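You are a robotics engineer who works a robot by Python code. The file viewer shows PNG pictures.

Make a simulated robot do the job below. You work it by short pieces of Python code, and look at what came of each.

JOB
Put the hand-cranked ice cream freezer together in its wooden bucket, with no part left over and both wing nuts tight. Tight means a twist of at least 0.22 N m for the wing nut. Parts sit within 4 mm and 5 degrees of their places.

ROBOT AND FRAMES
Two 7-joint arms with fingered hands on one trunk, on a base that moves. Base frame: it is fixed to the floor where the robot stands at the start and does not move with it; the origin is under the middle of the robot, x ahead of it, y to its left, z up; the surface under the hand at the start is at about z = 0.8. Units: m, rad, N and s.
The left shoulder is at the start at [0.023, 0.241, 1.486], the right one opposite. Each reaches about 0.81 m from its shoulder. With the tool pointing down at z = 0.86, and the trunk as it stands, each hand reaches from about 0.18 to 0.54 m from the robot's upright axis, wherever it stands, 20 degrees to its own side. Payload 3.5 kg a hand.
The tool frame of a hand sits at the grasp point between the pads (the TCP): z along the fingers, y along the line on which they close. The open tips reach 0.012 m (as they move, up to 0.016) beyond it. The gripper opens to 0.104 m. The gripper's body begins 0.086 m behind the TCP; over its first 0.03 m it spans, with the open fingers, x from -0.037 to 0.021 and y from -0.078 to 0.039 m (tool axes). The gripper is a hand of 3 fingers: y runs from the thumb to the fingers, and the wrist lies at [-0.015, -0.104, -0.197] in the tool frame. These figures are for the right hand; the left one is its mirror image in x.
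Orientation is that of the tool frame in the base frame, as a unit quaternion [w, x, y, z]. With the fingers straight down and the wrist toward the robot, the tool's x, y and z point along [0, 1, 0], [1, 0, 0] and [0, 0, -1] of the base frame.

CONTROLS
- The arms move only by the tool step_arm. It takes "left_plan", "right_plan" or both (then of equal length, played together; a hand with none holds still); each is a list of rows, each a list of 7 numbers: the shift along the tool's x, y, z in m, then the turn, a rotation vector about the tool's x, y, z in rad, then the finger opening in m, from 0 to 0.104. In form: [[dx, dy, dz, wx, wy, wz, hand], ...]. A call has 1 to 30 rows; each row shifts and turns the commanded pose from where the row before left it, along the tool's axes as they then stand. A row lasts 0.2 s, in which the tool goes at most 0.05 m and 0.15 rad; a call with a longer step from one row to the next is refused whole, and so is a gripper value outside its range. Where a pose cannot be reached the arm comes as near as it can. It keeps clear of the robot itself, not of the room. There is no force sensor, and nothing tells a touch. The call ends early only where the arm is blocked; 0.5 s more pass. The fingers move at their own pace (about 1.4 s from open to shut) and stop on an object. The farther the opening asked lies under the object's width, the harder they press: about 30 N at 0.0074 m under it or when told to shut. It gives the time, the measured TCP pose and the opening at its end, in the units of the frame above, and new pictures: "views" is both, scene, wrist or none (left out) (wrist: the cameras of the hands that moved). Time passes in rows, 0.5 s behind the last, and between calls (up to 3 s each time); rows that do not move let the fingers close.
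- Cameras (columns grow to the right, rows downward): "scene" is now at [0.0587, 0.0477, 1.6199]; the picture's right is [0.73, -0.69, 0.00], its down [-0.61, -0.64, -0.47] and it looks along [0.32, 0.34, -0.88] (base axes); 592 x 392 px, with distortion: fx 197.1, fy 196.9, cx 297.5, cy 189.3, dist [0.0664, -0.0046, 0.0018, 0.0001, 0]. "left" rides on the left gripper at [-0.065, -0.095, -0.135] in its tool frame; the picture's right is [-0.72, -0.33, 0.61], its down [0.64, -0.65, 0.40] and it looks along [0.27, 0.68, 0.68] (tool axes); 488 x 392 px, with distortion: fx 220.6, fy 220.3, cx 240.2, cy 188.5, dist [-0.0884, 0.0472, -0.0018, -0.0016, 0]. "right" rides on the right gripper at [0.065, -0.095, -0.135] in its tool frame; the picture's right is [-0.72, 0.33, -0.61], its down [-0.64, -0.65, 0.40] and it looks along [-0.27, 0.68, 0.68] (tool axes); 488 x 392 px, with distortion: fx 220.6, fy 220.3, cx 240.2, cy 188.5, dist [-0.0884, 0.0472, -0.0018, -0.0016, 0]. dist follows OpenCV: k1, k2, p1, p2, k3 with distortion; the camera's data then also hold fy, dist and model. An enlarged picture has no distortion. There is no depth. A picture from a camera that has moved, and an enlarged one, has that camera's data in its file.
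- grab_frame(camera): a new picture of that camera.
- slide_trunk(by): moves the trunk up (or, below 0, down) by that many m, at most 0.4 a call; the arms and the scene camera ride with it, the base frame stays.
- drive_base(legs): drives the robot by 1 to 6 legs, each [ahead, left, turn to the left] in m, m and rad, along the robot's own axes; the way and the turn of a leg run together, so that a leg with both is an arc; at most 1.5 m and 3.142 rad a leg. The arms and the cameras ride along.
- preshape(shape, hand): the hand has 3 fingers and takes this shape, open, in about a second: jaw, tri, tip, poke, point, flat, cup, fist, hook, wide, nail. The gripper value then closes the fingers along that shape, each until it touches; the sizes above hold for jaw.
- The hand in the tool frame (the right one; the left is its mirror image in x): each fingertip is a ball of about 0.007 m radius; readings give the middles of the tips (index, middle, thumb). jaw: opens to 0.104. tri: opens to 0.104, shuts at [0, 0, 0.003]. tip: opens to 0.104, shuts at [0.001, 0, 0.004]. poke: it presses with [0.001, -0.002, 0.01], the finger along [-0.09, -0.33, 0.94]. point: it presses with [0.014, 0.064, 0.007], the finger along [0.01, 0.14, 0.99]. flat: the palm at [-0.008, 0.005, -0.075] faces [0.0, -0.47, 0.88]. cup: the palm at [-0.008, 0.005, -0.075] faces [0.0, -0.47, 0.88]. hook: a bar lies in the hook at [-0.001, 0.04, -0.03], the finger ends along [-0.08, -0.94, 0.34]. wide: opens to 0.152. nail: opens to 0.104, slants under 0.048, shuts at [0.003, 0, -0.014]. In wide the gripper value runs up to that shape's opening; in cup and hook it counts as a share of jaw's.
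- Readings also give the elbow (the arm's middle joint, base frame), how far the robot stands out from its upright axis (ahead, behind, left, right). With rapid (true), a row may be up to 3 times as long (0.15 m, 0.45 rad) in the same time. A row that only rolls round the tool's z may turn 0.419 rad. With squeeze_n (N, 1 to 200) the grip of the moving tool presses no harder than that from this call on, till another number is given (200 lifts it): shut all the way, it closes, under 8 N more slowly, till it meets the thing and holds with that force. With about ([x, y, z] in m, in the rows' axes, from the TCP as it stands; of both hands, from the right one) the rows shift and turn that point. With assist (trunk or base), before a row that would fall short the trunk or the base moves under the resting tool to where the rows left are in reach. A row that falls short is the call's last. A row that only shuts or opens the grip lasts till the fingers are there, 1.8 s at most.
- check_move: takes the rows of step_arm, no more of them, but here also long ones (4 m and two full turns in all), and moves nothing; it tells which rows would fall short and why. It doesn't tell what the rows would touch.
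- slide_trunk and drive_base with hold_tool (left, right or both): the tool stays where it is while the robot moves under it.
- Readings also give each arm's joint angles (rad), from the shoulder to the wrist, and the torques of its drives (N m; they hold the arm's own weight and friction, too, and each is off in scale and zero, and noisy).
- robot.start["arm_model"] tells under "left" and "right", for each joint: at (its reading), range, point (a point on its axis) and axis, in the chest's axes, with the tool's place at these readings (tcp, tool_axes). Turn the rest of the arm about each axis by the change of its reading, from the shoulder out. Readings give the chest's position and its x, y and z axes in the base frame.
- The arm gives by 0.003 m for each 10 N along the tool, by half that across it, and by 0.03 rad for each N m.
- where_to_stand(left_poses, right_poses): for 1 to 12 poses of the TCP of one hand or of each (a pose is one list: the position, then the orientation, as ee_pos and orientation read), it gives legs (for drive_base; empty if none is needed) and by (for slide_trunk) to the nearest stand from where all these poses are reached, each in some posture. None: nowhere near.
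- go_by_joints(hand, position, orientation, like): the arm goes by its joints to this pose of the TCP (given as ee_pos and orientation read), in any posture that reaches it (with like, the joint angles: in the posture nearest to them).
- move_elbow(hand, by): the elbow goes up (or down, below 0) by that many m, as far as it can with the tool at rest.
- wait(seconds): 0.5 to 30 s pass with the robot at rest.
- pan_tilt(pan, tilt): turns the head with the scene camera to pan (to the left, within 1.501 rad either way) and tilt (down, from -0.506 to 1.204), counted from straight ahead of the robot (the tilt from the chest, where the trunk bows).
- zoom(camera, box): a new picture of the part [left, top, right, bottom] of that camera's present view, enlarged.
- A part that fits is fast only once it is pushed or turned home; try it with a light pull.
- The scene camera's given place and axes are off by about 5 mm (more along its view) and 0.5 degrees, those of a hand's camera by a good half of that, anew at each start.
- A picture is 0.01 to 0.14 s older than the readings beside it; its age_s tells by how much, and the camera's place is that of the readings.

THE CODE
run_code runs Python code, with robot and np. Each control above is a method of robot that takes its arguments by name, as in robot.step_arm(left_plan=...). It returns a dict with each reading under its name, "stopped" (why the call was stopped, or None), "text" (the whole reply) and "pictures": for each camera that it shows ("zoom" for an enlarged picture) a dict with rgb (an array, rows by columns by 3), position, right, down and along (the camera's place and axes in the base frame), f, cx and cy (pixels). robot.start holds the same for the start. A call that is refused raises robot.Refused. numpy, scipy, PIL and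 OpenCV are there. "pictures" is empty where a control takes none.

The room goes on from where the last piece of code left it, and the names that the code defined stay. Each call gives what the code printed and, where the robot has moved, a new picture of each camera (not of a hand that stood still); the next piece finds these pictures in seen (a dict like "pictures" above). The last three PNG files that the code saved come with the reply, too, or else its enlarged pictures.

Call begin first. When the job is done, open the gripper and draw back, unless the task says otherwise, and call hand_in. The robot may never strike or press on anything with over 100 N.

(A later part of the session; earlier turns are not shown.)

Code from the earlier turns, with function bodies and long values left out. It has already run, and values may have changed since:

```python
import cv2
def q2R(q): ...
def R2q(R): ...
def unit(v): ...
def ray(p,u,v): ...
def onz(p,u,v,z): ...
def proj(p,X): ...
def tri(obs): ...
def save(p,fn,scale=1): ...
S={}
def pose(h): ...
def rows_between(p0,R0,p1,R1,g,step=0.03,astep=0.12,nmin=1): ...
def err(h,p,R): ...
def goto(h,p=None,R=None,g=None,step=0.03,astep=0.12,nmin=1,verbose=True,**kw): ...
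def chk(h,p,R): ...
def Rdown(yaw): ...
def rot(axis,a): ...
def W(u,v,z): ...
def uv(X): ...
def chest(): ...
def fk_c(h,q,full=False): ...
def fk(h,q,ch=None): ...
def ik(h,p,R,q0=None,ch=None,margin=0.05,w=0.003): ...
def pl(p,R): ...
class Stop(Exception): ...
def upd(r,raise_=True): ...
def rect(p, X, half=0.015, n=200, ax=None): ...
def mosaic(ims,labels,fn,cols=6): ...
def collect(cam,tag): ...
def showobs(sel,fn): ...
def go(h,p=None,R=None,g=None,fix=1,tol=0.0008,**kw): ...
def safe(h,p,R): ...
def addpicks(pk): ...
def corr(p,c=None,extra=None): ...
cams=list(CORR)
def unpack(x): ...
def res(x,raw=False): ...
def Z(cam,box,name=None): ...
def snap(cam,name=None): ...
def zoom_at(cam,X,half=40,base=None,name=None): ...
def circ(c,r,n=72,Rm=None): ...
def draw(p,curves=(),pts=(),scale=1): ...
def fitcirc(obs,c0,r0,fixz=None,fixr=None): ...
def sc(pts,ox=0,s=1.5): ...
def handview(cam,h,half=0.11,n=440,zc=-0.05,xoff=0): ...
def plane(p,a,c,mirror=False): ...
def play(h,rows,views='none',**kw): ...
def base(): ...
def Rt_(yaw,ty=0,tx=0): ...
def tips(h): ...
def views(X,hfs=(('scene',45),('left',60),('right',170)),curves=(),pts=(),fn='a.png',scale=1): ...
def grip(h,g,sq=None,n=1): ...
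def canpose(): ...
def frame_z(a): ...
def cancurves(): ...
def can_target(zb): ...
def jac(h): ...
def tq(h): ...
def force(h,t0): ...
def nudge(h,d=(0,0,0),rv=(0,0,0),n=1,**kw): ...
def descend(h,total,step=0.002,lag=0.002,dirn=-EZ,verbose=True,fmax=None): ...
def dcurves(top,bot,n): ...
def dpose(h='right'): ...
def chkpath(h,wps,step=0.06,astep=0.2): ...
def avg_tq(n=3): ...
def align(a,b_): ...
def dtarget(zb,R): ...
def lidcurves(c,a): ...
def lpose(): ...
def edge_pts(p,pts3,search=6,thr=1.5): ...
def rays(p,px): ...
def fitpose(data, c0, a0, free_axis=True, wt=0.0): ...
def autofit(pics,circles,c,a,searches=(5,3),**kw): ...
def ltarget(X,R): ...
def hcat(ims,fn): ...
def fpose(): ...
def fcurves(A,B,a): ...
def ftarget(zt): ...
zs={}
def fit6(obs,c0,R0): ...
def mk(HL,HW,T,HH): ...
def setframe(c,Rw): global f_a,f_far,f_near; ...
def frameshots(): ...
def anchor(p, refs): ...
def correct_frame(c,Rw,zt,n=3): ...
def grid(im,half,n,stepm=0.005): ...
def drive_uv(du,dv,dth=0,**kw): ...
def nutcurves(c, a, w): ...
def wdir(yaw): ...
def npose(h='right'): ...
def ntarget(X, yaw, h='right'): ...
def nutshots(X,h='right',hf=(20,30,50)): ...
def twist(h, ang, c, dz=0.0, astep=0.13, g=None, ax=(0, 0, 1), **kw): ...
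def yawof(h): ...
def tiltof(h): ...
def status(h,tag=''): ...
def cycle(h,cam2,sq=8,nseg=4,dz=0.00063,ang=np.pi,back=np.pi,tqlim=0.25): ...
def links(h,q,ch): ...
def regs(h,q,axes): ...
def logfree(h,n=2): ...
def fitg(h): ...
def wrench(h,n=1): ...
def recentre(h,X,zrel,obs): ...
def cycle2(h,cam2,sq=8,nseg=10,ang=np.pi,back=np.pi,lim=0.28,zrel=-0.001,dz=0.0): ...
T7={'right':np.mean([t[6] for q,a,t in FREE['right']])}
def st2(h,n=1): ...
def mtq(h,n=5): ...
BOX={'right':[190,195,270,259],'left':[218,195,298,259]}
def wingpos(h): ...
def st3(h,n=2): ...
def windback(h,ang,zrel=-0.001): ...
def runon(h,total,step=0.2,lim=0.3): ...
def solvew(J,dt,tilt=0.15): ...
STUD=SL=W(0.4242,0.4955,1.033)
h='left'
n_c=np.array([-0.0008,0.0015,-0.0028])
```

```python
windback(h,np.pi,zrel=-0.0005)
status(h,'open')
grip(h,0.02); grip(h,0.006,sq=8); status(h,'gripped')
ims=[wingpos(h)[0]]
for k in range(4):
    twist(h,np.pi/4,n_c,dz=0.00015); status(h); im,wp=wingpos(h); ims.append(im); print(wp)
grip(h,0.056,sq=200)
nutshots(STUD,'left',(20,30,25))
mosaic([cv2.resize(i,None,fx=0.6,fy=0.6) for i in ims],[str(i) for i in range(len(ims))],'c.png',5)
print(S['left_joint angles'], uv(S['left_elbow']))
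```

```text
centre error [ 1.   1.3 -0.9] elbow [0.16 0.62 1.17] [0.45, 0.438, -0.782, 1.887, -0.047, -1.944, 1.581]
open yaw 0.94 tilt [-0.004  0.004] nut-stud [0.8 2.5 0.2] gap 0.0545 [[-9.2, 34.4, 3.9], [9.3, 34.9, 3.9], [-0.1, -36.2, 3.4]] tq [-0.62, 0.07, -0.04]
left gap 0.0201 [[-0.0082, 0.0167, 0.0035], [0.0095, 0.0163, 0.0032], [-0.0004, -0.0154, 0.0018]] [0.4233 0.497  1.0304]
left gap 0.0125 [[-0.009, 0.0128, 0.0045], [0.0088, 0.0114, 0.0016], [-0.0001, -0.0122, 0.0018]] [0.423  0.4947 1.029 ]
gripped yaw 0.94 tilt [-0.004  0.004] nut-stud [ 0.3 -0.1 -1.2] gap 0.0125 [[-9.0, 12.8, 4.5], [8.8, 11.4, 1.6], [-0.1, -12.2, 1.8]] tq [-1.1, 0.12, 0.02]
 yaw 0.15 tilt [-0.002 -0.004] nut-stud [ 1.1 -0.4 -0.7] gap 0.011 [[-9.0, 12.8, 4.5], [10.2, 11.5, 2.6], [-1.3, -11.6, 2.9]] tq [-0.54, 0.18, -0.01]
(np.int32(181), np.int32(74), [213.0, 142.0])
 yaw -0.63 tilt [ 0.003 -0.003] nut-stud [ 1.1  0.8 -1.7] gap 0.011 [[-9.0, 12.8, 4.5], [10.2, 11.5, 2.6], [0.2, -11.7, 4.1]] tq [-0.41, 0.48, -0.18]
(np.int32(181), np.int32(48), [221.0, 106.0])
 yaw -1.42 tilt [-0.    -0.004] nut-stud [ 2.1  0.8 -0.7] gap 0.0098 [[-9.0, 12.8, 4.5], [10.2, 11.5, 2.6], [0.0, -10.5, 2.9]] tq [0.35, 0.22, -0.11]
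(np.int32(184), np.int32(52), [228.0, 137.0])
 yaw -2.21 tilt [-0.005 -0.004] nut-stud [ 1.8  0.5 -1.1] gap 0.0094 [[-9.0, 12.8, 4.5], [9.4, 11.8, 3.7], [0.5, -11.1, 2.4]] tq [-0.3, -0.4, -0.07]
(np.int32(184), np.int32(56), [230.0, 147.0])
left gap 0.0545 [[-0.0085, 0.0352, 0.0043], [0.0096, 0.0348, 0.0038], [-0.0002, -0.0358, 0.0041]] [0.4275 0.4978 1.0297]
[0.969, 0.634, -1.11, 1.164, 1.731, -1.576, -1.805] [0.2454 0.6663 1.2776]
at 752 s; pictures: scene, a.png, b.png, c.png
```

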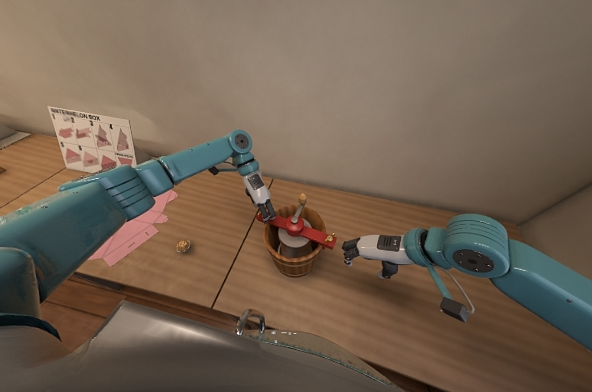

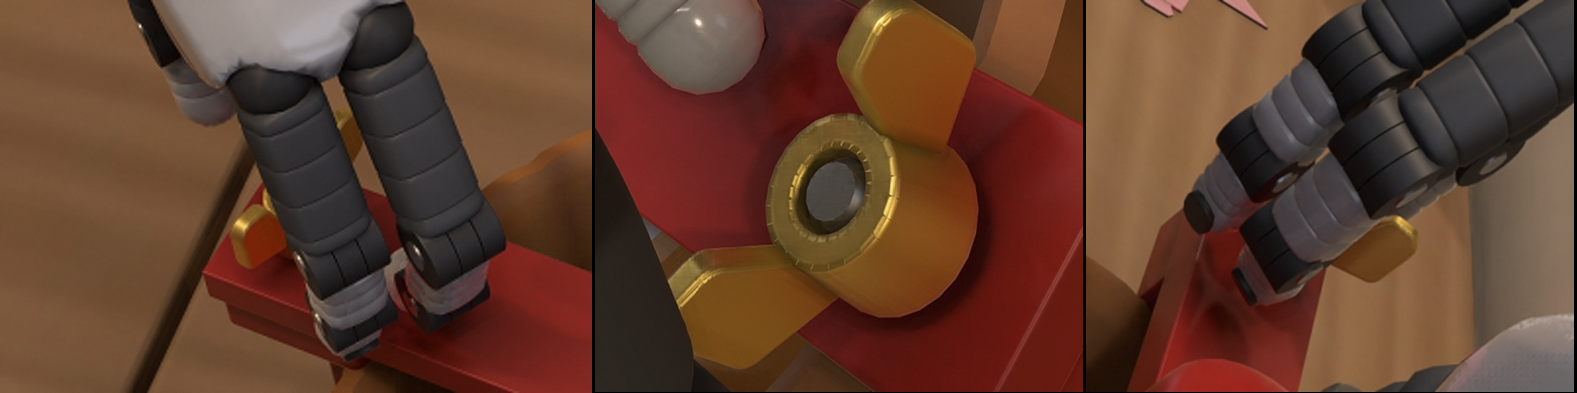

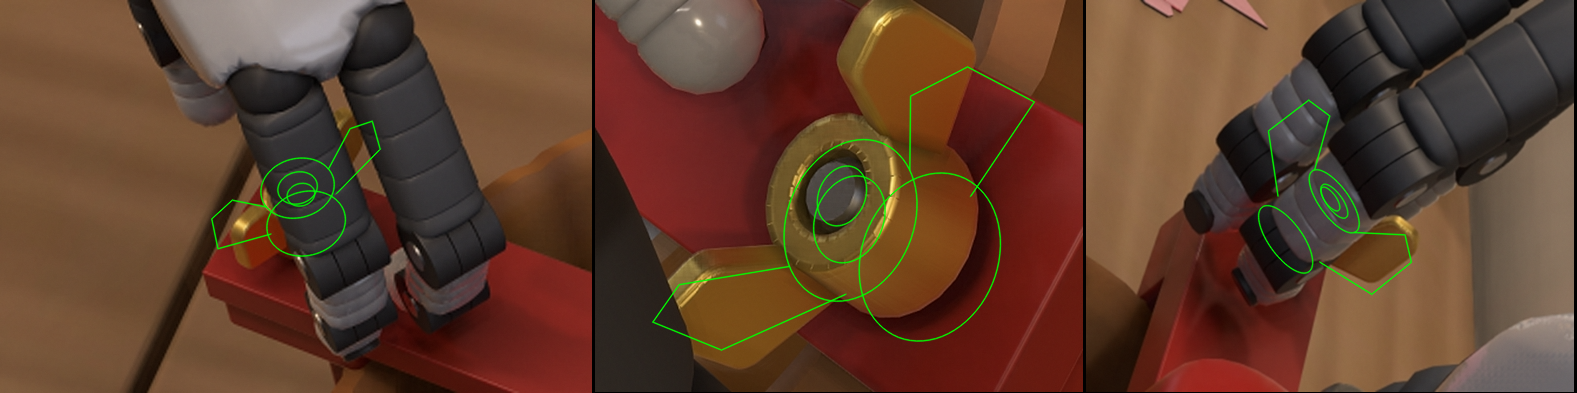

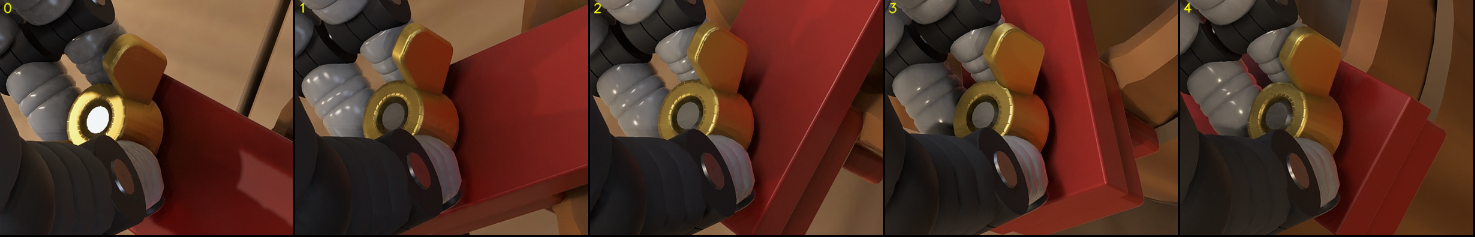

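```python
HT=1.3/np.pi+1
def lcycle(ang=np.pi,back=np.pi,dz=0.0,sq=8):
    global HT
    h='left'
    windback(h,back,zrel=-0.001)
    a=zoom_at('right',STUD-[0,0,0.005],14)['rgb']; b=zoom_at('scene',STUD-[0,0,0.005],10)['rgb']
    grip(h,0.02); grip(h,0.006,sq=sq); status(h,'gripped')
    for k in range(4):
        twist(h,ang/4,n_c,dz=dz/4); status(h)
    im,wp=wingpos(h); print(wp)
    grip(h,0.056,sq=200); HT+=ang/np.pi
    print('half turns',HT,S['left_joint angles'], uv(S['left_elbow']).round(2))
    return [a,b,im]
out=[]
out+=lcycle(ang=np.pi+0.2,dz=0.0003)
out+=lcycle()
out+=lcycle()
mosaic([cv2.resize(np.array(i).astype(np.uint8),(400,320)) for i in out],[str(i) for i in range(len(out))],'c.png',3)
```

```text
centre error [1.5 1.3 1.3] elbow [0.17 0.63 1.18] [0.48, 0.464, -0.822, 1.892, -0.002, -1.948, 1.627]
left gap 0.0198 [[-0.0092, 0.0134, 0.0031], [0.0094, 0.0152, 0.003], [-0.0002, -0.0143, 0.0023]] [0.4235 0.4951 1.0303]
left gap 0.0182 [[-0.0092, 0.0134, 0.0031], [0.0094, 0.0152, 0.003], [-0.0002, -0.0143, 0.0023]] [0.4236 0.4953 1.0304]
gripped yaw 0.94 tilt [-0.004  0.004] nut-stud [0.9 0.5 0.2] gap 0.0182 [[-9.2, 13.4, 3.1], [9.4, 15.2, 3.0], [-0.2, -14.3, 2.3]] tq [-0.57, 0.0, -0.04]
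 yaw 0.10 tilt [-0.001  0.002] nut-stud [ 0.3  0.4 -2.3] gap 0.0156 [[-7.8, 14.2, 3.5], [9.2, 14.6, 2.5], [0.0, -12.9, 1.7]] tq [-0.25, 0.35, -0.07]
 yaw -0.73 tilt [0.001 0.004] nut-stud [ 0.3  1.6 -0.6] gap 0.0125 [[-8.9, 14.1, 3.6], [8.7, 12.5, 3.5], [0.0, -12.9, 1.7]] tq [0.45, 0.21, -0.02]
 yaw -1.57 tilt [-0.002  0.002] nut-stud [ 1.2  0.7 -2.4] gap 0.0118 [[-7.9, 13.1, 4.2], [9.2, 10.7, 2.4], [0.2, -12.2, 2.1]] tq [0.58, -0.19, -0.02]
 yaw -2.41 tilt [-0.002  0.004] nut-stud [ 1.2 -1.  -0.9] gap 0.0112 [[-8.8, 12.7, 3.9], [8.9, 12.1, 3.0], [0.1, -11.1, 2.6]] tq [-0.15, -0.94, 0.09]
(np.int32(183), np.int32(58), [229.0, 146.0])
left gap 0.0538 [[-0.0079, 0.0353, 0.0043], [0.0089, 0.0352, 0.0044], [0.001, -0.0344, 0.0027]] [0.4261 0.4975 1.029 ]
half turns 2.477464829275686 [1.04, 0.576, -1.213, 1.082, 1.742, -1.651, -1.976] [0.26 0.65 1.29]
centre error [-0.5  1.1 -0.2] elbow [0.16 0.65 1.19] [0.489, 0.569, -0.883, 1.958, 0.072, -1.819, 1.543]
left gap 0.0168 [[-0.0079, 0.0127, 0.0038], [0.0087, 0.0118, 0.0023], [-0.0007, -0.0125, 0.002]] [0.4226 0.4959 1.0289]
left gap 0.0132 [[-0.008, 0.0135, 0.0041], [0.0089, 0.0105, 0.0029], [-0.0001, -0.0117, 0.002]] [0.4223 0.4959 1.0288]
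gripped yaw 0.74 tilt [-0.002  0.004] nut-stud [-0.2  0.8 -1.4] gap 0.0132 [[-8.0, 13.5, 4.1], [8.9, 10.5, 2.9], [-0.1, -11.7, 2.0]] tq [-1.03, 0.13, 0.02]
 yaw -0.05 tilt [0.    0.003] nut-stud [-0.9  0.7 -1.3] gap 0.0118 [[-8.9, 12.5, 3.3], [8.9, 10.5, 2.9], [-1.2, -12.1, 3.2]] tq [-0.42, 0.58, -0.05]
 yaw -0.83 tilt [0.003 0.005] nut-stud [ 0.2  0.2 -1.4] gap 0.0117 [[-8.9, 12.5, 3.3], [8.9, 10.5, 2.9], [-0.9, -11.9, 3.2]] tq [0.48, 0.58, 0.09]
 yaw -1.62 tilt [ 0.002 -0.   ] nut-stud [ 0.8  0.8 -1.2] gap 0.012 [[-8.1, 13.8, 3.8], [8.2, 9.8, 1.3], [-1.5, -12.6, 2.1]] tq [0.42, -0.08, -0.07]
 yaw -2.41 tilt [-0.005  0.003] nut-stud [ 3.1 -1.1 -0.6] gap 0.0107 [[-8.4, 13.8, 3.8], [8.8, 9.5, 2.7], [-0.3, -12.1, 1.7]] tq [-0.12, -1.05, 0.04]
(np.int32(189), np.int32(50), [236.0, 143.0])
left gap 0.0549 [[-0.0093, 0.0347, 0.0039], [0.0084, 0.0354, 0.0036], [-0.0011, -0.0361, 0.0027]] [0.4272 0.4965 1.0286]
half turns 3.477464829275686 [1.042, 0.572, -1.215, 1.079, 1.742, -1.651, -1.977] [0.26 0.65 1.29]
centre error [ 0.6  0.1 -0. ] elbow [0.17 0.66 1.19] [0.522, 0.585, -0.923, 1.96, 0.098, -1.824, 1.581]
left gap 0.0186 [[-0.0081, 0.0172, 0.0036], [0.0095, 0.0172, 0.0038], [0.0002, -0.0179, 0.0036]] [0.4226 0.4946 1.0297]
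left gap 0.0124 [[-0.0078, 0.0137, 0.0047], [0.0086, 0.0108, 0.0024], [-0.0001, -0.0118, 0.003]] [0.4223 0.4943 1.0294]
gripped yaw 0.74 tilt [-0.001  0.006] nut-stud [-0.2 -0.8 -0.8] gap 0.0124 [[-7.8, 13.7, 4.7], [8.6, 10.8, 2.4], [-0.1, -11.8, 3.0]] tq [-0.89, 0.04, -0.07]
 yaw -0.05 tilt [0.003 0.002] nut-stud [ 0.6  0.9 -0.9] gap 0.0115 [[-7.8, 13.7, 4.7], [8.6, 10.8, 2.4], [-0.1, -11.8, 3.0]] tq [-0.46, 0.41, -0.09]
 yaw -0.83 tilt [ 0.004 -0.001] nut-stud [ 1.3  2.4 -0.4] gap 0.0102 [[-8.6, 12.5, 3.4], [8.4, 9.6, 2.3], [-0.1, -11.8, 3.0]] tq [-0.44, 0.76, -0.08]
 yaw -1.62 tilt [-0.    -0.002] nut-stud [ 1.  -0.8 -2.3] gap 0.0108 [[-8.6, 12.5, 3.4], [8.4, 9.6, 2.3], [-0.1, -11.8, 3.0]] tq [0.0, -0.43, 0.0]
 yaw -2.40 tilt [-0.002  0.001] nut-stud [ 1.9  0.1 -1. ] gap 0.0079 [[-8.6, 12.5, 3.4], [8.3, 11.2, 2.4], [1.5, -10.6, 3.0]] tq [-0.31, -0.69, 0.0]
(np.int32(192), np.int32(56), [238.0, 150.0])
left gap 0.0547 [[-0.0092, 0.0345, 0.004], [0.0082, 0.035, 0.0045], [0.0005, -0.0363, 0.0025]] [0.4267 0.4965 1.0297]
half turns 4.477464829275686 [1.07, 0.585, -1.271, 1.08, 1.789, -1.627, -1.986] [0.26 0.65 1.29]
at 807 s; pictures: scene, left, c.png
```

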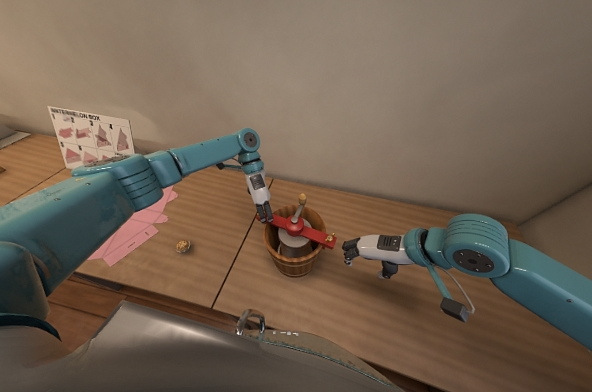

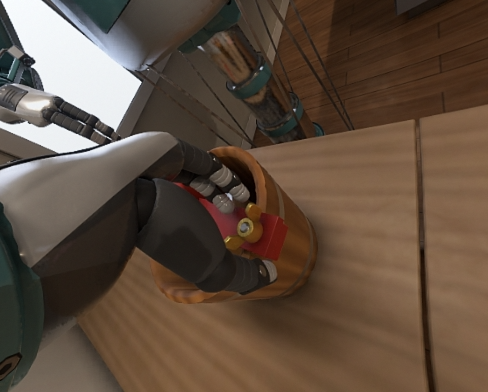

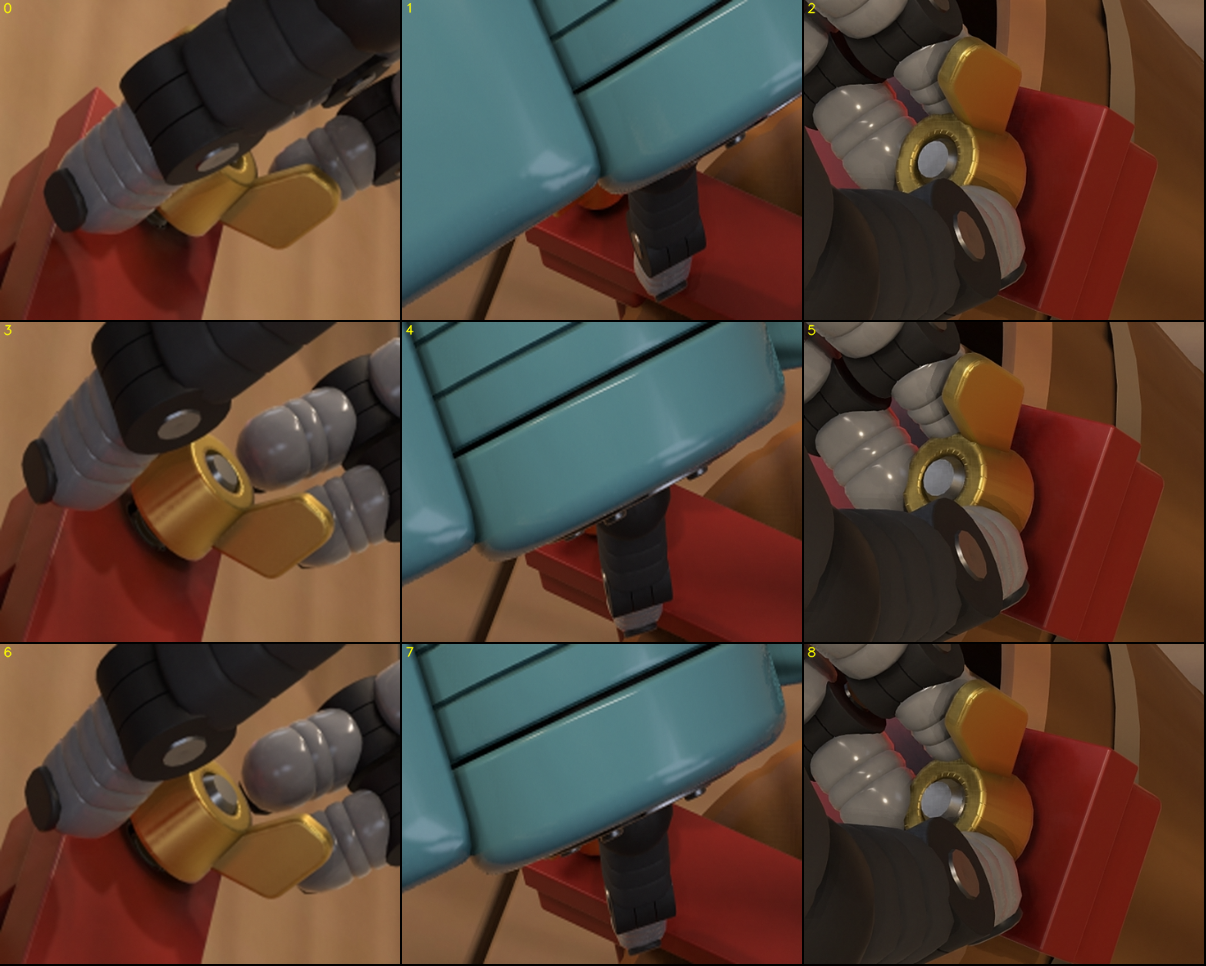

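```python
out=[]
out+=lcycle()
out+=lcycle()
windback(h,np.pi,zrel=-0.001)
out+=[zoom_at('right',STUD-[0,0,0.005],14)['rgb'],zoom_at('left',STUD-[0,0,0.005],30)['rgb']]
out=[out[i] for i in (0,2,3,5,6,7)]
mosaic([cv2.resize(np.array(i).astype(np.uint8),(400,320)) for i in out],[str(i) for i in range(len(out))],'c.png',2)
```

```text
centre error [ 1.3  0.2 -0.3] elbow [0.17 0.66 1.2 ] [0.56, 0.611, -0.976, 1.958, 0.136, -1.808, 1.625]
left gap 0.0158 [[-0.0087, 0.0133, 0.0031], [0.0092, 0.0111, 0.0007], [-0.0004, -0.0116, 0.0006]] [0.4224 0.4962 1.0303]
left gap 0.0146 [[-0.0076, 0.0125, 0.0042], [0.0091, 0.0133, 0.0039], [-0.0012, -0.0137, 0.0017]] [0.4231 0.4965 1.0304]
gripped yaw 0.74 tilt [0.001 0.002] nut-stud [0.6 1.4 0.2] gap 0.0146 [[-7.6, 12.5, 4.2], [9.1, 13.3, 3.9], [-1.2, -13.7, 1.7]] tq [-0.6, -0.14, -0.08]
 yaw -0.05 tilt [-0.     0.007] nut-stud [ 0.6  0.1 -0.7] gap 0.0131 [[-7.6, 12.5, 4.2], [8.7, 10.1, 2.5], [-0.9, -12.2, 2.1]] tq [-0.2, 0.38, -0.1]
 yaw -0.84 tilt [0. 0.] nut-stud [ 0.2  0.6 -0.1] gap 0.0115 [[-7.6, 12.5, 4.2], [8.8, 11.6, 2.7], [-0.9, -12.2, 2.1]] tq [0.07, 0.25, -0.12]
 yaw -1.62 tilt [-0.002  0.002] nut-stud [ 0.6  1.3 -1.2] gap 0.0114 [[-7.6, 12.5, 4.2], [8.8, 11.6, 2.7], [-0.3, -10.2, 2.0]] tq [0.32, -0.41, -0.08]
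 yaw -2.41 tilt [-0.006 -0.001] nut-stud [ 1.2 -0.  -0.8] gap 0.0111 [[-8.4, 12.0, 4.3], [8.8, 11.6, 2.7], [-0.5, -10.9, 1.9]] tq [-0.18, -0.92, 0.08]
(np.int32(194), np.int32(65), [240.0, 151.0])
left gap 0.0538 [[-0.009, 0.0347, 0.0042], [0.0088, 0.035, 0.0033], [-0.0001, -0.0349, 0.003]] [0.426  0.4965 1.0303]
half turns 5.477464829275686 [1.086, 0.59, -1.307, 1.082, 1.813, -1.609, -1.99] [0.26 0.65 1.3 ]
centre error [-0.1  1.2  0.1] elbow [0.18 0.67 1.21] [0.595, 0.63, -1.019, 1.958, 0.171, -1.806, 1.662]
left gap 0.0202 [[-0.0088, 0.0169, 0.004], [0.0094, 0.0157, 0.0039], [0.0, -0.0176, 0.0031]] [0.4229 0.4962 1.0294]
left gap 0.0122 [[-0.0078, 0.0134, 0.0037], [0.0089, 0.0101, 0.0025], [0.0007, -0.0128, 0.0022]] [0.4226 0.4959 1.0291]
gripped yaw 0.74 tilt [-0.003 -0.001] nut-stud [ 0.1  0.8 -1.1] gap 0.0122 [[-7.8, 13.4, 3.7], [8.9, 10.1, 2.5], [0.7, -12.8, 2.2]] tq [-0.82, -0.05, -0.03]
 yaw -0.05 tilt [-0.006  0.005] nut-stud [ 0.3  1.4 -1.1] gap 0.0106 [[-7.8, 12.8, 3.3], [8.8, 10.3, 3.9], [-0.4, -12.3, 3.1]] tq [-0.17, 0.47, -0.06]
 yaw -0.83 tilt [0. 0.] nut-stud [ 1.2  1.6 -0.7] gap 0.0102 [[-7.8, 12.8, 3.3], [8.8, 10.3, 3.9], [-0.4, -12.3, 3.1]] tq [-0.08, 0.09, -0.05]
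 yaw -1.62 tilt [ 0.001 -0.006] nut-stud [ 1.7  0.4 -1.1] gap 0.0121 [[-8.0, 13.3, 3.7], [9.2, 11.5, 2.6], [0.8, -12.2, 1.7]] tq [0.24, -0.53, 0.01]
 yaw -2.41 tilt [-0.007 -0.   ] nut-stud [ 0.9 -1.3 -2. ] gap 0.0111 [[-9.3, 13.3, 4.1], [8.8, 10.3, 2.7], [0.2, -11.2, 1.9]] tq [-0.18, -1.02, 0.05]
(np.int32(195), np.int32(53), [241.0, 148.0])
left gap 0.0556 [[-0.009, 0.0346, 0.0033], [0.009, 0.0347, 0.003], [-0.0005, -0.0366, 0.0034]] [0.4265 0.4974 1.0284]
half turns 6.477464829275686 [1.101, 0.586, -1.337, 1.075, 1.831, -1.602, -1.991] [0.27 0.65 1.3 ]
centre error [ 1.1  0.6 -0.8] elbow [0.18 0.67 1.21] [0.628, 0.646, -1.063, 1.96, 0.197, -1.798, 1.691]
at 851 s; pictures: scene, left, c.png
```

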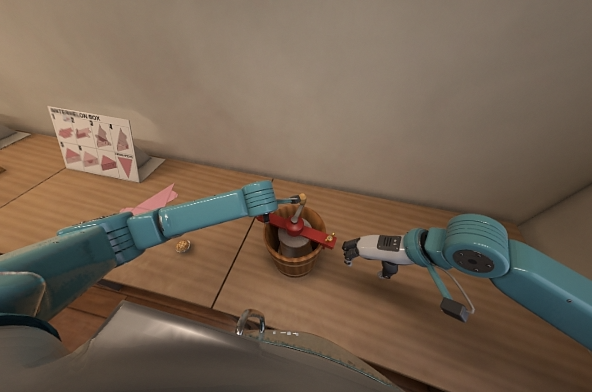

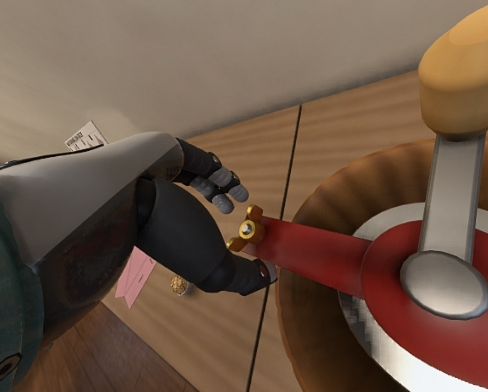

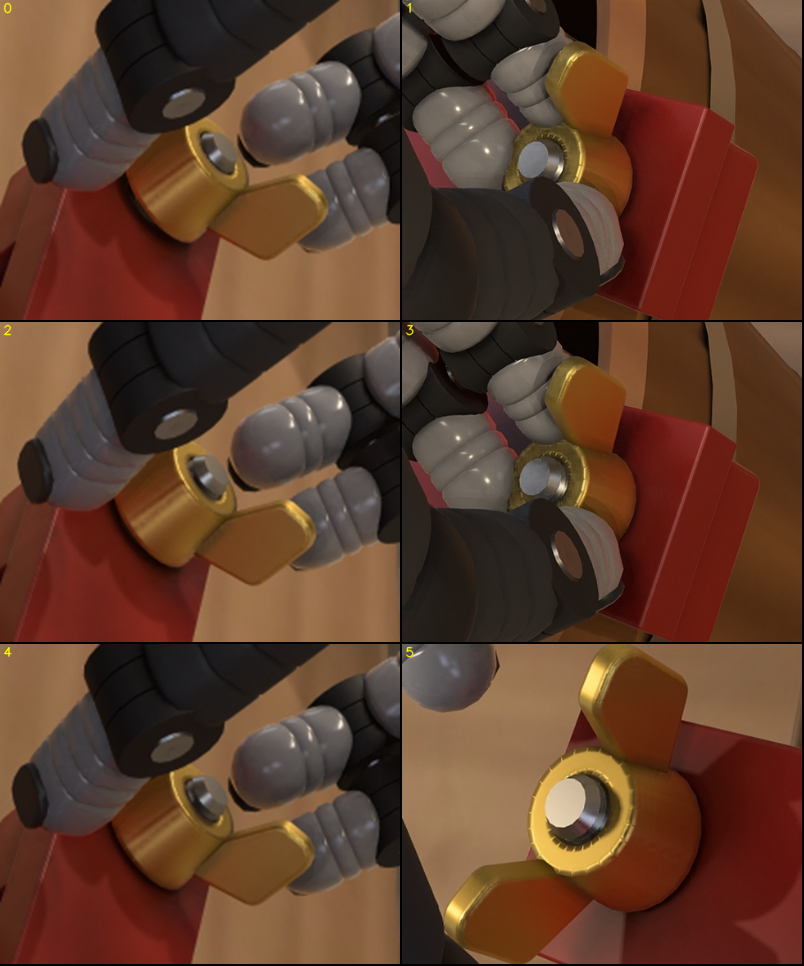

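```python
SR=W(0.392,0.271,1.033)
zs['scene']=zoom_at('scene',SR,12); zs['right']=zoom_at('right',SR,40); 
print([ (c,zs[c]['rgb'].shape) for c in ('scene','right') if zs[c]])
hcat([draw(zs[c],[circ(SR,0.003),circ(SR-[0,0,0.0035],0.008)]) for c in ('scene','right') if zs[c]],'a.png')
```

```text
[('scene', (393, 592, 3)), ('right', (392, 488, 3))]
at 851 s; pictures: a.png
```

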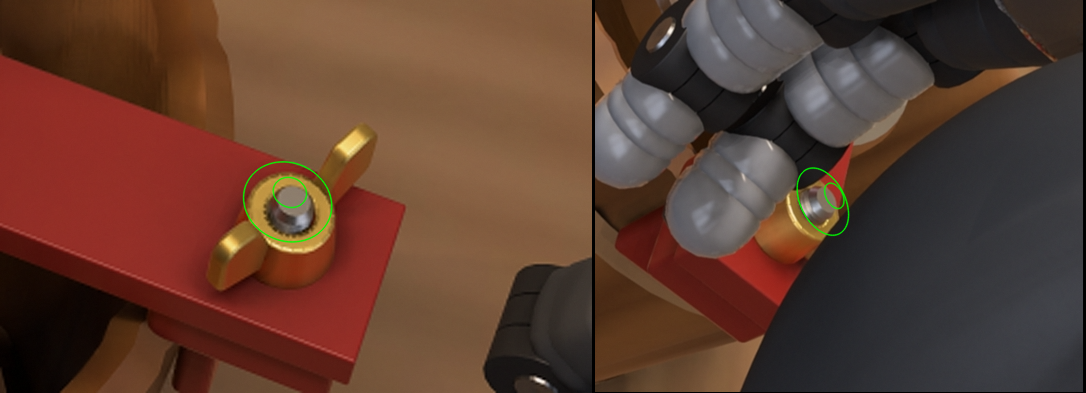

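```python
ps=zs['scene']; pr=zs['right']
Xs=onz(ps,292,198,1.033); print(uv(Xs))
X,r=tri([(ps,292,198),(pr,830-595,199)]); print(uv(X),r)
a=onz(ps,356,136,1.038); b=onz(ps,226,243,1.038); d=uv(a)-uv(b); print(d, np.arctan2(d[1],d[0]))
wa=np.arctan2(d[1],d[0]); print('yaw with wings along tool x', wa+np.pi/2, wa-np.pi/2)
print(uv(pose('right')[0]), yawof('right'), S['right_joint angles'], uv(S['right_elbow']))
```

```text
[0.3909 0.2704 1.033 ]
[0.3916 0.2703 1.0321] [0.0002, 0.0002]
[ 0.027  -0.0194  0.    ] -0.6230378734003154
yaw with wings along tool x 0.9477584533945812 -2.193834200195212
[0.3091 0.1786 1.0802] 1.3498312587017116 [0.641, 0.799, -1.019, 2.218, 1.066, -1.126, -0.185] [ 0.174  -0.1719  1.2394]
at 851 s; pictures: none, as the robot has not moved
```

```python
SR=W(0.3913,0.2703,1.033); SL=STUD.copy()
NC={'left':np.array([-0.0008,0.0015,-0.0028]),'right':np.array([0.0008,0.0015,-0.0028])}
R=Rt_(0.88); p=SR-[0,0,0.001]-R@NC['right']
print(chkpath('right',[(p+[0,0,0.045],R),(p,R),(p,Rt_(0.0))]))
go('right',p+[0,0,0.045],R)
views(SR,(('scene',25),('right',50)),curves=[circ(SR,0.003)])
```

```text
every row is in reach n=9
right uvz [0.3906 0.2673 1.0724] err mm [-0.4 -1.3 -1.8] rot [-0.    -0.002  0.002] gap 0.0559 elbow [ 0.22 -0.07  1.2 ]
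at 853 s; pictures: scene, right, a.png
```

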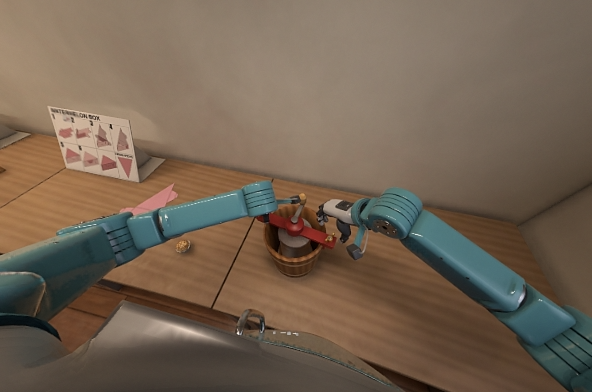

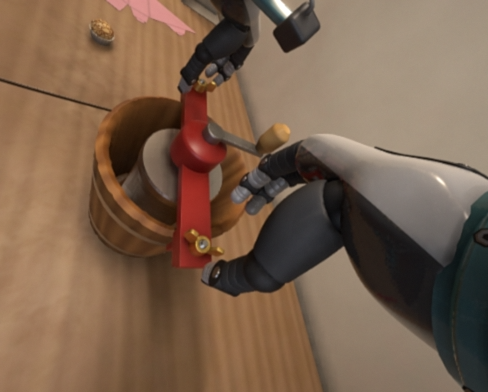

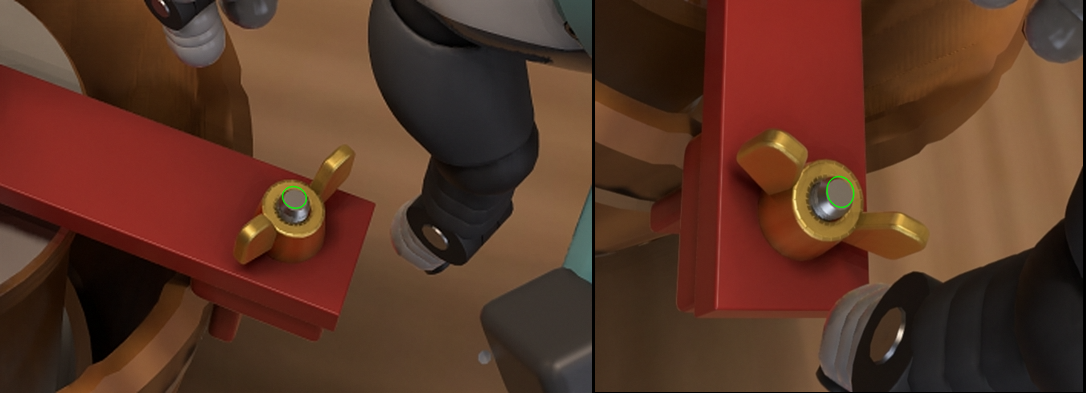

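```python
go('right',p+[0,0,0.012],R,step=0.015)
go('right',p,R,step=0.006)
grip('right',0.02,sq=200); grip('right',0.006,sq=10)
views(SR,(('scene',25),('right',40)),curves=[circ(SR,0.003)])
print(uv(pose('left')[0]),yawof('left'))
```

```text
right uvz [0.3909 0.2716 1.0401] err mm [-0.1  2.9 -1.1] rot [ 0.004  0.001 -0.003] gap 0.0559 elbow [ 0.21 -0.06  1.19]
right uvz [0.3911 0.2685 1.0303] err mm [ 0.1 -0.2  1.1] rot [ 0.003  0.004 -0.003] gap 0.0559 elbow [ 0.2  -0.07  1.19]
right gap 0.0204 [[0.0076, 0.0141, 0.0027], [-0.0093, 0.0142, 0.0037], [0.0007, -0.0122, 0.0006]] [0.391  0.2683 1.0302]
right gap 0.0101 [[0.0075, 0.0107, 0.0048], [-0.0087, 0.0097, 0.0037], [0.0004, -0.0121, 0.0027]] [0.3909 0.2682 1.0307]
[0.4212 0.4955 1.0292] 0.7317162847102227
at 859 s; pictures: scene, right, a.png
```

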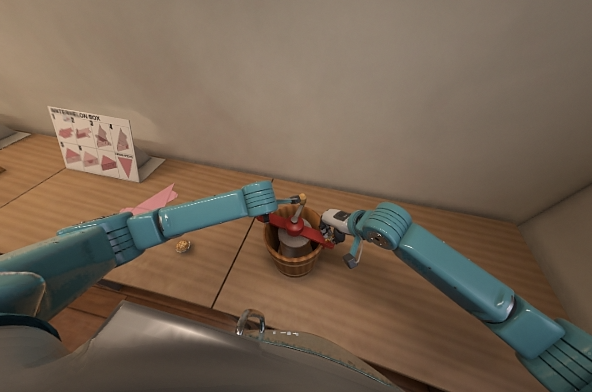

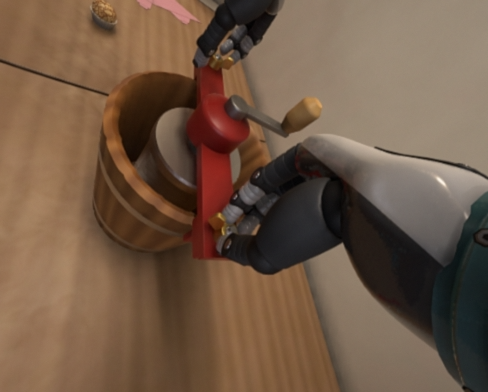

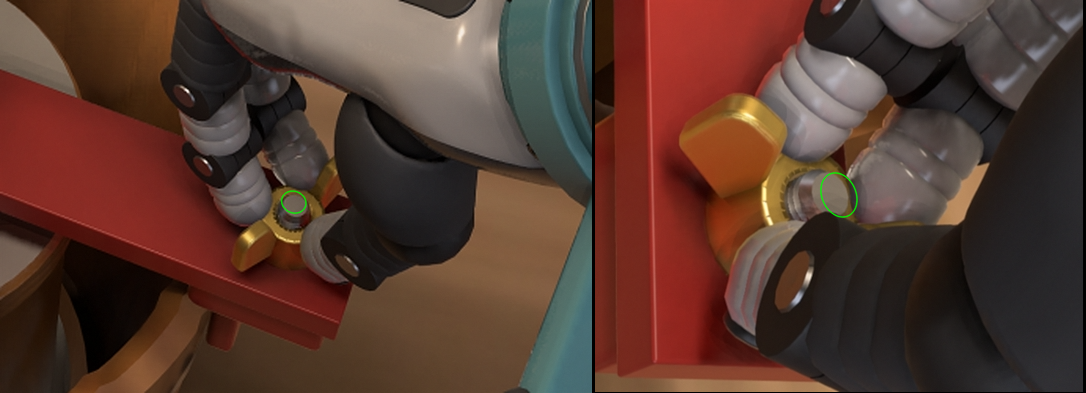

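```python
h='left'; n_c=NC['left']; STUD=SL
T7['left']=-0.03
print(np.round(jac(h)[3:,4:],2))
grip(h,0.02,sq=200); grip(h,0.005,sq=10)
def runon2(h,total,step=0.4,lim=0.3):
    ims=[]; a=0; hit=False
    while a<total-1e-6:
        d=min(step,total-a); twist(h,d,n_c); a+=d; m,im=st3(h); ims.append(im)
        if m>lim: hit=True; break
    mosaic([cv2.resize(i,None,fx=0.6,fy=0.6) for i in ims],[str(i) for i in range(len(ims))],'c.png',4); print('turned',a,'hit',hit); return hit
st3(h)
runon2(h,np.pi,np.pi/8,0.3)
```

```text
[[-0.72 -0.51 -0.3 ]
 [ 0.69 -0.62 -0.52]
 [-0.11 -0.6   0.8 ]]
left gap 0.0212 [[-0.0088, 0.0161, 0.0045], [0.0096, 0.0167, 0.0041], [-0.0007, -0.0166, 0.0018]] [0.4213 0.4956 1.0291]
left gap 0.0096 [[-0.009, 0.0132, 0.0044], [0.0089, 0.0102, 0.0035], [-0.0002, -0.0122, 0.0031]] [0.4214 0.4958 1.0293]
yaw 0.73 off [-1.1  0.8 -0.8] M7 0.05 t56 [-0.32  0.15] gap 0.0085 [[-9, 13, 4], [9, 9, 3], [0, -12, 3]] (np.int32(199), np.int32(60), [235.0, 111.0])
yaw 0.34 off [-0.   1.7 -1.2] M7 -0.01 t56 [-0.31  0.47] gap 0.0081 [[-9, 12, 4], [10, 10, 4], [0, -12, 3]] (np.int32(209), np.int32(136), [239.0, 170.0])
yaw -0.05 off [ 0.7  1.5 -1.2] M7 -0.01 t56 [-0.34  0.52] gap 0.0072 [[-9, 12, 4], [10, 10, 4], [0, -12, 3]] (np.int32(200), np.int32(78), [222.0, 129.0])
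yaw -0.44 off [ 1.  -0.3  0.2] M7 0.02 t56 [0.09 0.64] gap 0.0072 [[-9, 12, 4], [10, 10, 4], [0, -12, 3]] (np.int32(201), np.int32(59), [232.0, 119.0])
yaw -0.83 off [ 0.4  0.2 -1. ] M7 -0.08 t56 [0.15 0.58] gap 0.0092 [[-9, 12, 4], [9, 9, 3], [0, -12, 3]] (np.int32(202), np.int32(61), [239.0, 116.0])
yaw -1.23 off [ 0.7 -1.  -0.5] M7 -0.17 t56 [ 0.88 -0.1 ] gap 0.0079 [[-11, 11, 4], [9, 10, 4], [0, -11, 3]] (np.int32(206), np.int32(67), [245.0, 139.0])
yaw -1.62 off [ 0.3  0.4 -0.8] M7 -0.23 t56 [ 1.11 -0.57] gap 0.008 [[-11, 11, 4], [9, 9, 3], [0, -11, 3]] (np.int32(208), np.int32(71), [249.0, 147.0])
yaw -2.01 off [ 0.5 -0.8  0.3] M7 -0.27 t56 [ 1.2  -1.19] gap 0.0078 [[-11, 11, 4], [9, 9, 3], [0, -12, 4]] (np.int32(336), np.int32(16), [401.0, 102.0])
yaw -2.41 off [ 0.4 -0.5  1.2] M7 -0.15 t56 [ 0.52 -0.97] gap 0.0082 [[-9, 12, 4], [9, 9, 3], [0, -12, 2]] (np.int32(210), np.int32(66), [255.0, 155.0])
turned 3.141592653589793 hit False
at 876 s; pictures: scene, left, c.png
```

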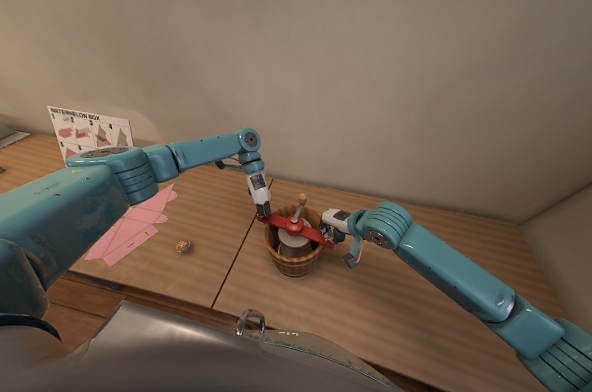

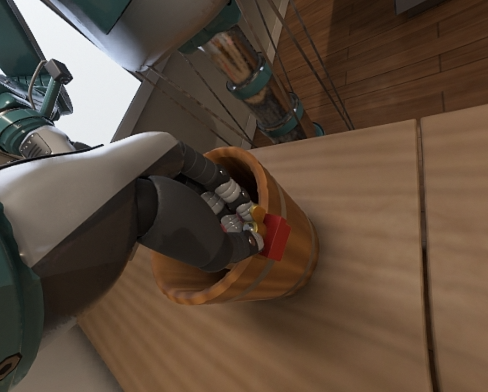

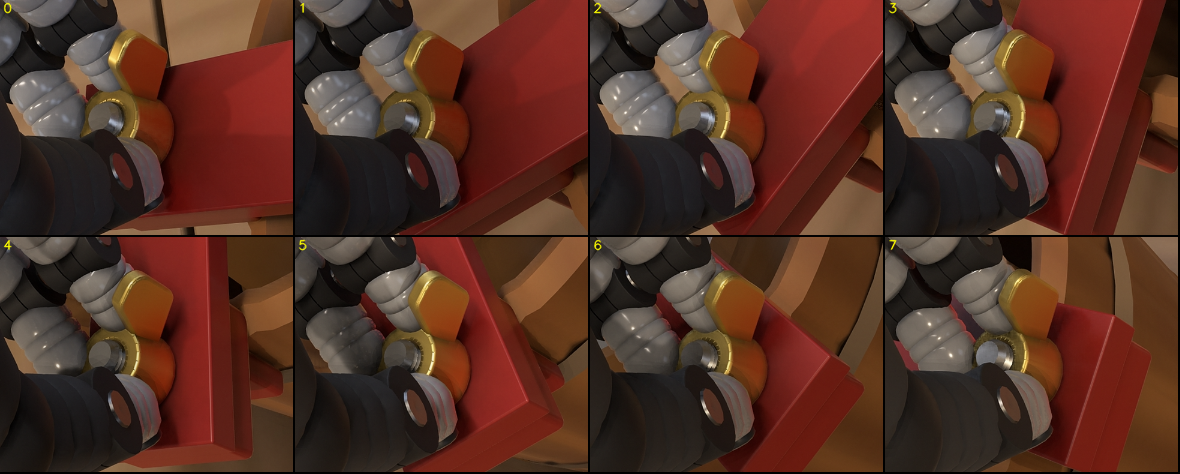

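```python
grip(h,0.056,sq=200)
windback(h,np.pi,zrel=-0.001)
grip(h,0.02); grip(h,0.005,sq=10)
st3(h)
runon2(h,np.pi,np.pi/8,0.25)
```

```text
left gap 0.055 [[-0.01, 0.0351, 0.0037], [0.0088, 0.0351, 0.0039], [0.0003, -0.0355, 0.0031]] [0.4255 0.4964 1.0307]
centre error [-0.4  1.   0.4] elbow [0.19 0.67 1.22] [0.663, 0.66, -1.112, 1.963, 0.22, -1.799, 1.733]
left gap 0.019 [[-0.0093, 0.0168, 0.004], [0.0083, 0.0177, 0.0038], [0.0001, -0.019, 0.003]] [0.4227 0.4932 1.0294]
left gap 0.0094 [[-0.0084, 0.0115, 0.0048], [0.0093, 0.0111, 0.0029], [0.0003, -0.012, 0.0028]] [0.4224 0.4936 1.0291]
yaw 0.74 off [ 1.3  0.2 -1.4] M7 -0.01 t56 [-0.48  0.27] gap 0.0082 [[-8, 12, 5], [9, 11, 3], [0, -12, 3]] (np.int32(197), np.int32(68), [234.0, 118.0])
yaw 0.35 off [ 1.3 -0.1 -1.6] M7 0.00 t56 [-0.46  0.16] gap 0.0077 [[-8, 12, 5], [9, 11, 3], [1, -12, 3]] (np.int32(197), np.int32(109), [229.0, 165.0])
yaw -0.05 off [ 0.2  0.6 -0.9] M7 -0.14 t56 [-0.36  0.87] gap 0.0094 [[-8, 11, 4], [9, 11, 3], [1, -12, 2]] (np.int32(197), np.int32(77), [226.0, 140.0])
yaw -0.45 off [ 0.6 -0.4 -1.7] M7 -0.13 t56 [-0.18  1.39] gap 0.0073 [[-8, 11, 4], [9, 10, 3], [1, -12, 2]] (np.int32(201), np.int32(78), [237.0, 137.0])
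yaw -0.84 off [ 0.   0.2 -1.3] M7 -0.09 t56 [0.36 1.33] gap 0.0077 [[-8, 11, 3], [10, 11, 3], [0, -13, 3]] (np.int32(202), np.int32(78), [240.0, 132.0])
yaw -1.22 off [-0.1  0.4 -1.2] M7 -0.11 t56 [0.86 0.76] gap 0.0078 [[-8, 11, 3], [10, 11, 3], [0, -13, 3]] (np.int32(203), np.int32(75), [242.0, 143.0])
yaw -1.61 off [ 0.5 -1.3 -0.8] M7 -0.04 t56 [1.23 0.26] gap 0.0084 [[-8, 11, 3], [9, 10, 4], [0, -12, 2]] (np.int32(203), np.int32(77), [244.0, 148.0])
yaw -2.01 off [ 0.2 -0.5 -1. ] M7 0.09 t56 [1.32 0.22] gap 0.0071 [[-8, 11, 3], [9, 9, 3], [1, -12, 3]] (np.int32(205), np.int32(69), [251.0, 158.0])
yaw -2.40 off [-0.2 -1.3 -2.4] M7 0.08 t56 [ 0.88 -0.72] gap 0.0089 [[-10, 12, 5], [9, 8, 2], [1, -12, 3]] (np.int32(206), np.int32(60), [253.0, 157.0])
turned 3.141592653589793 hit False
at 902 s; pictures: scene, c.png
```

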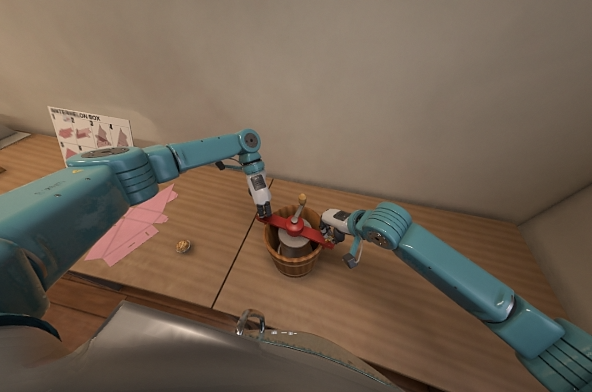

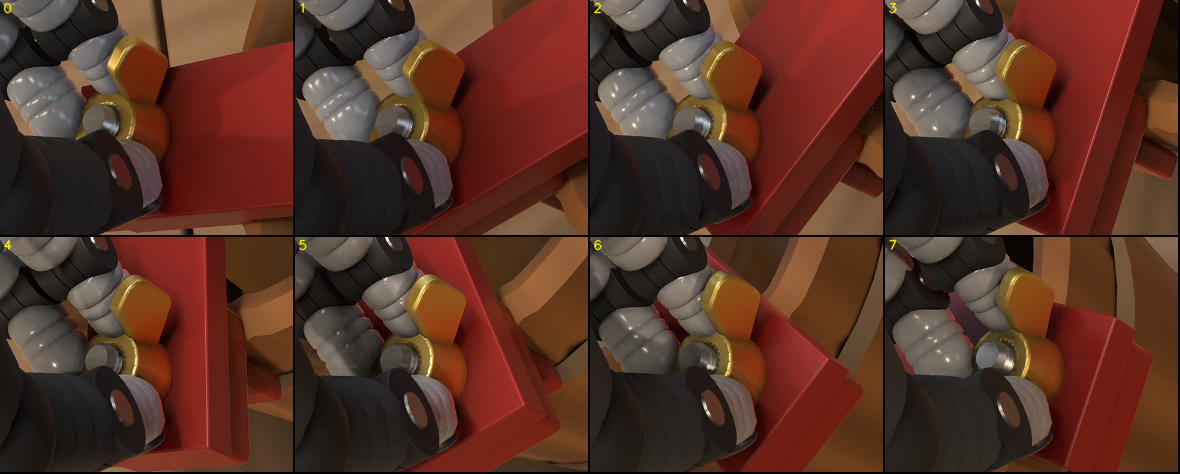

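```python
grip(h,0.056,sq=200)
windback(h,np.pi,zrel=-0.001)
ia=zoom_at('right',STUD-[0,0,0.008],12)['rgb']; ib=zoom_at('left',STUD-[0,0,0.008],30)['rgb']; hcat([ia,ib],'a.png')
grip(h,0.02); grip(h,0.004,sq=14)
st3(h)
runon2(h,np.pi/2,np.pi/16,0.25)
```

```text
left gap 0.0538 [[-0.0077, 0.0351, 0.0047], [0.0087, 0.0352, 0.0043], [-0.0002, -0.0361, 0.0033]] [0.425  0.4941 1.0288]
centre error [-0.8 -2.5  0.5] elbow [0.2  0.68 1.23] [0.707, 0.67, -1.168, 1.96, 0.255, -1.789, 1.775]
left gap 0.0164 [[-0.0087, 0.0139, 0.0031], [0.0088, 0.012, 0.0021], [-0.0013, -0.0108, 0.0014]] [0.4218 0.4952 1.0285]
left gap 0.019 [[-0.0087, 0.0139, 0.0031], [0.0084, 0.0108, 0.001], [-0.0013, -0.0108, 0.0014]] [0.4222 0.4953 1.0282]
yaw 0.74 off [-0.5  0.4 -1.5] M7 -0.00 t56 [-0.92  0.  ] gap 0.0159 [[-8, 12, 3], [9, 10, 1], [-1, -11, 1]] (np.int32(196), np.int32(61), [231.0, 107.0])
yaw 0.55 off [-0.4  0.5  0.1] M7 0.11 t56 [-0.6   0.49] gap 0.0138 [[-8, 14, 4], [9, 8, 1], [-3, -10, 2]] (np.int32(195), np.int32(51), [227.0, 101.0])
yaw 0.35 off [-0.3  2.5  1.7] M7 0.09 t56 [-0.48  0.77] gap 0.0126 [[-8, 14, 4], [9, 6, 0], [-2, -10, 2]] (np.int32(200), np.int32(45), [228.0, 84.0])
yaw 0.16 off [0.2 2.1 0.1] M7 0.10 t56 [-0.29  1.12] gap 0.0132 [[-8, 14, 4], [10, 7, 0], [0, -10, 2]] (np.int32(200), np.int32(43), [223.0, 67.0])
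yaw -0.03 off [0.1 2.9 1.2] M7 0.13 t56 [0.03 1.21] gap 0.0132 [[-8, 14, 4], [10, 7, 0], [-2, -10, 2]] (np.int32(250), np.int32(213), [262.0, 230.0])
yaw -0.23 off [ 3.   3.3 -0.4] M7 0.24 t56 [0.13 0.9 ] gap 0.0139 [[-8, 14, 4], [10, 7, 0], [-3, -12, 2]] (np.int32(257), np.int32(210), [272.0, 231.0])
yaw -0.42 off [3.3 2.8 0.8] M7 0.24 t56 [0.46 1.  ] gap 0.014 [[-9, 15, 4], [10, 7, 0], [-3, -12, 2]] (np.int32(256), np.int32(205), [273.0, 227.0])
yaw -0.61 off [4.2 1.8 1.1] M7 0.33 t56 [0.36 0.68] gap 0.014 [[-9, 15, 4], [10, 7, 0], [-4, -12, 1]] (np.int32(260), np.int32(201), [277.0, 223.0])
turned 1.3744467859455345 hit True
at 923 s; pictures: scene, left, a.png, c.png
```

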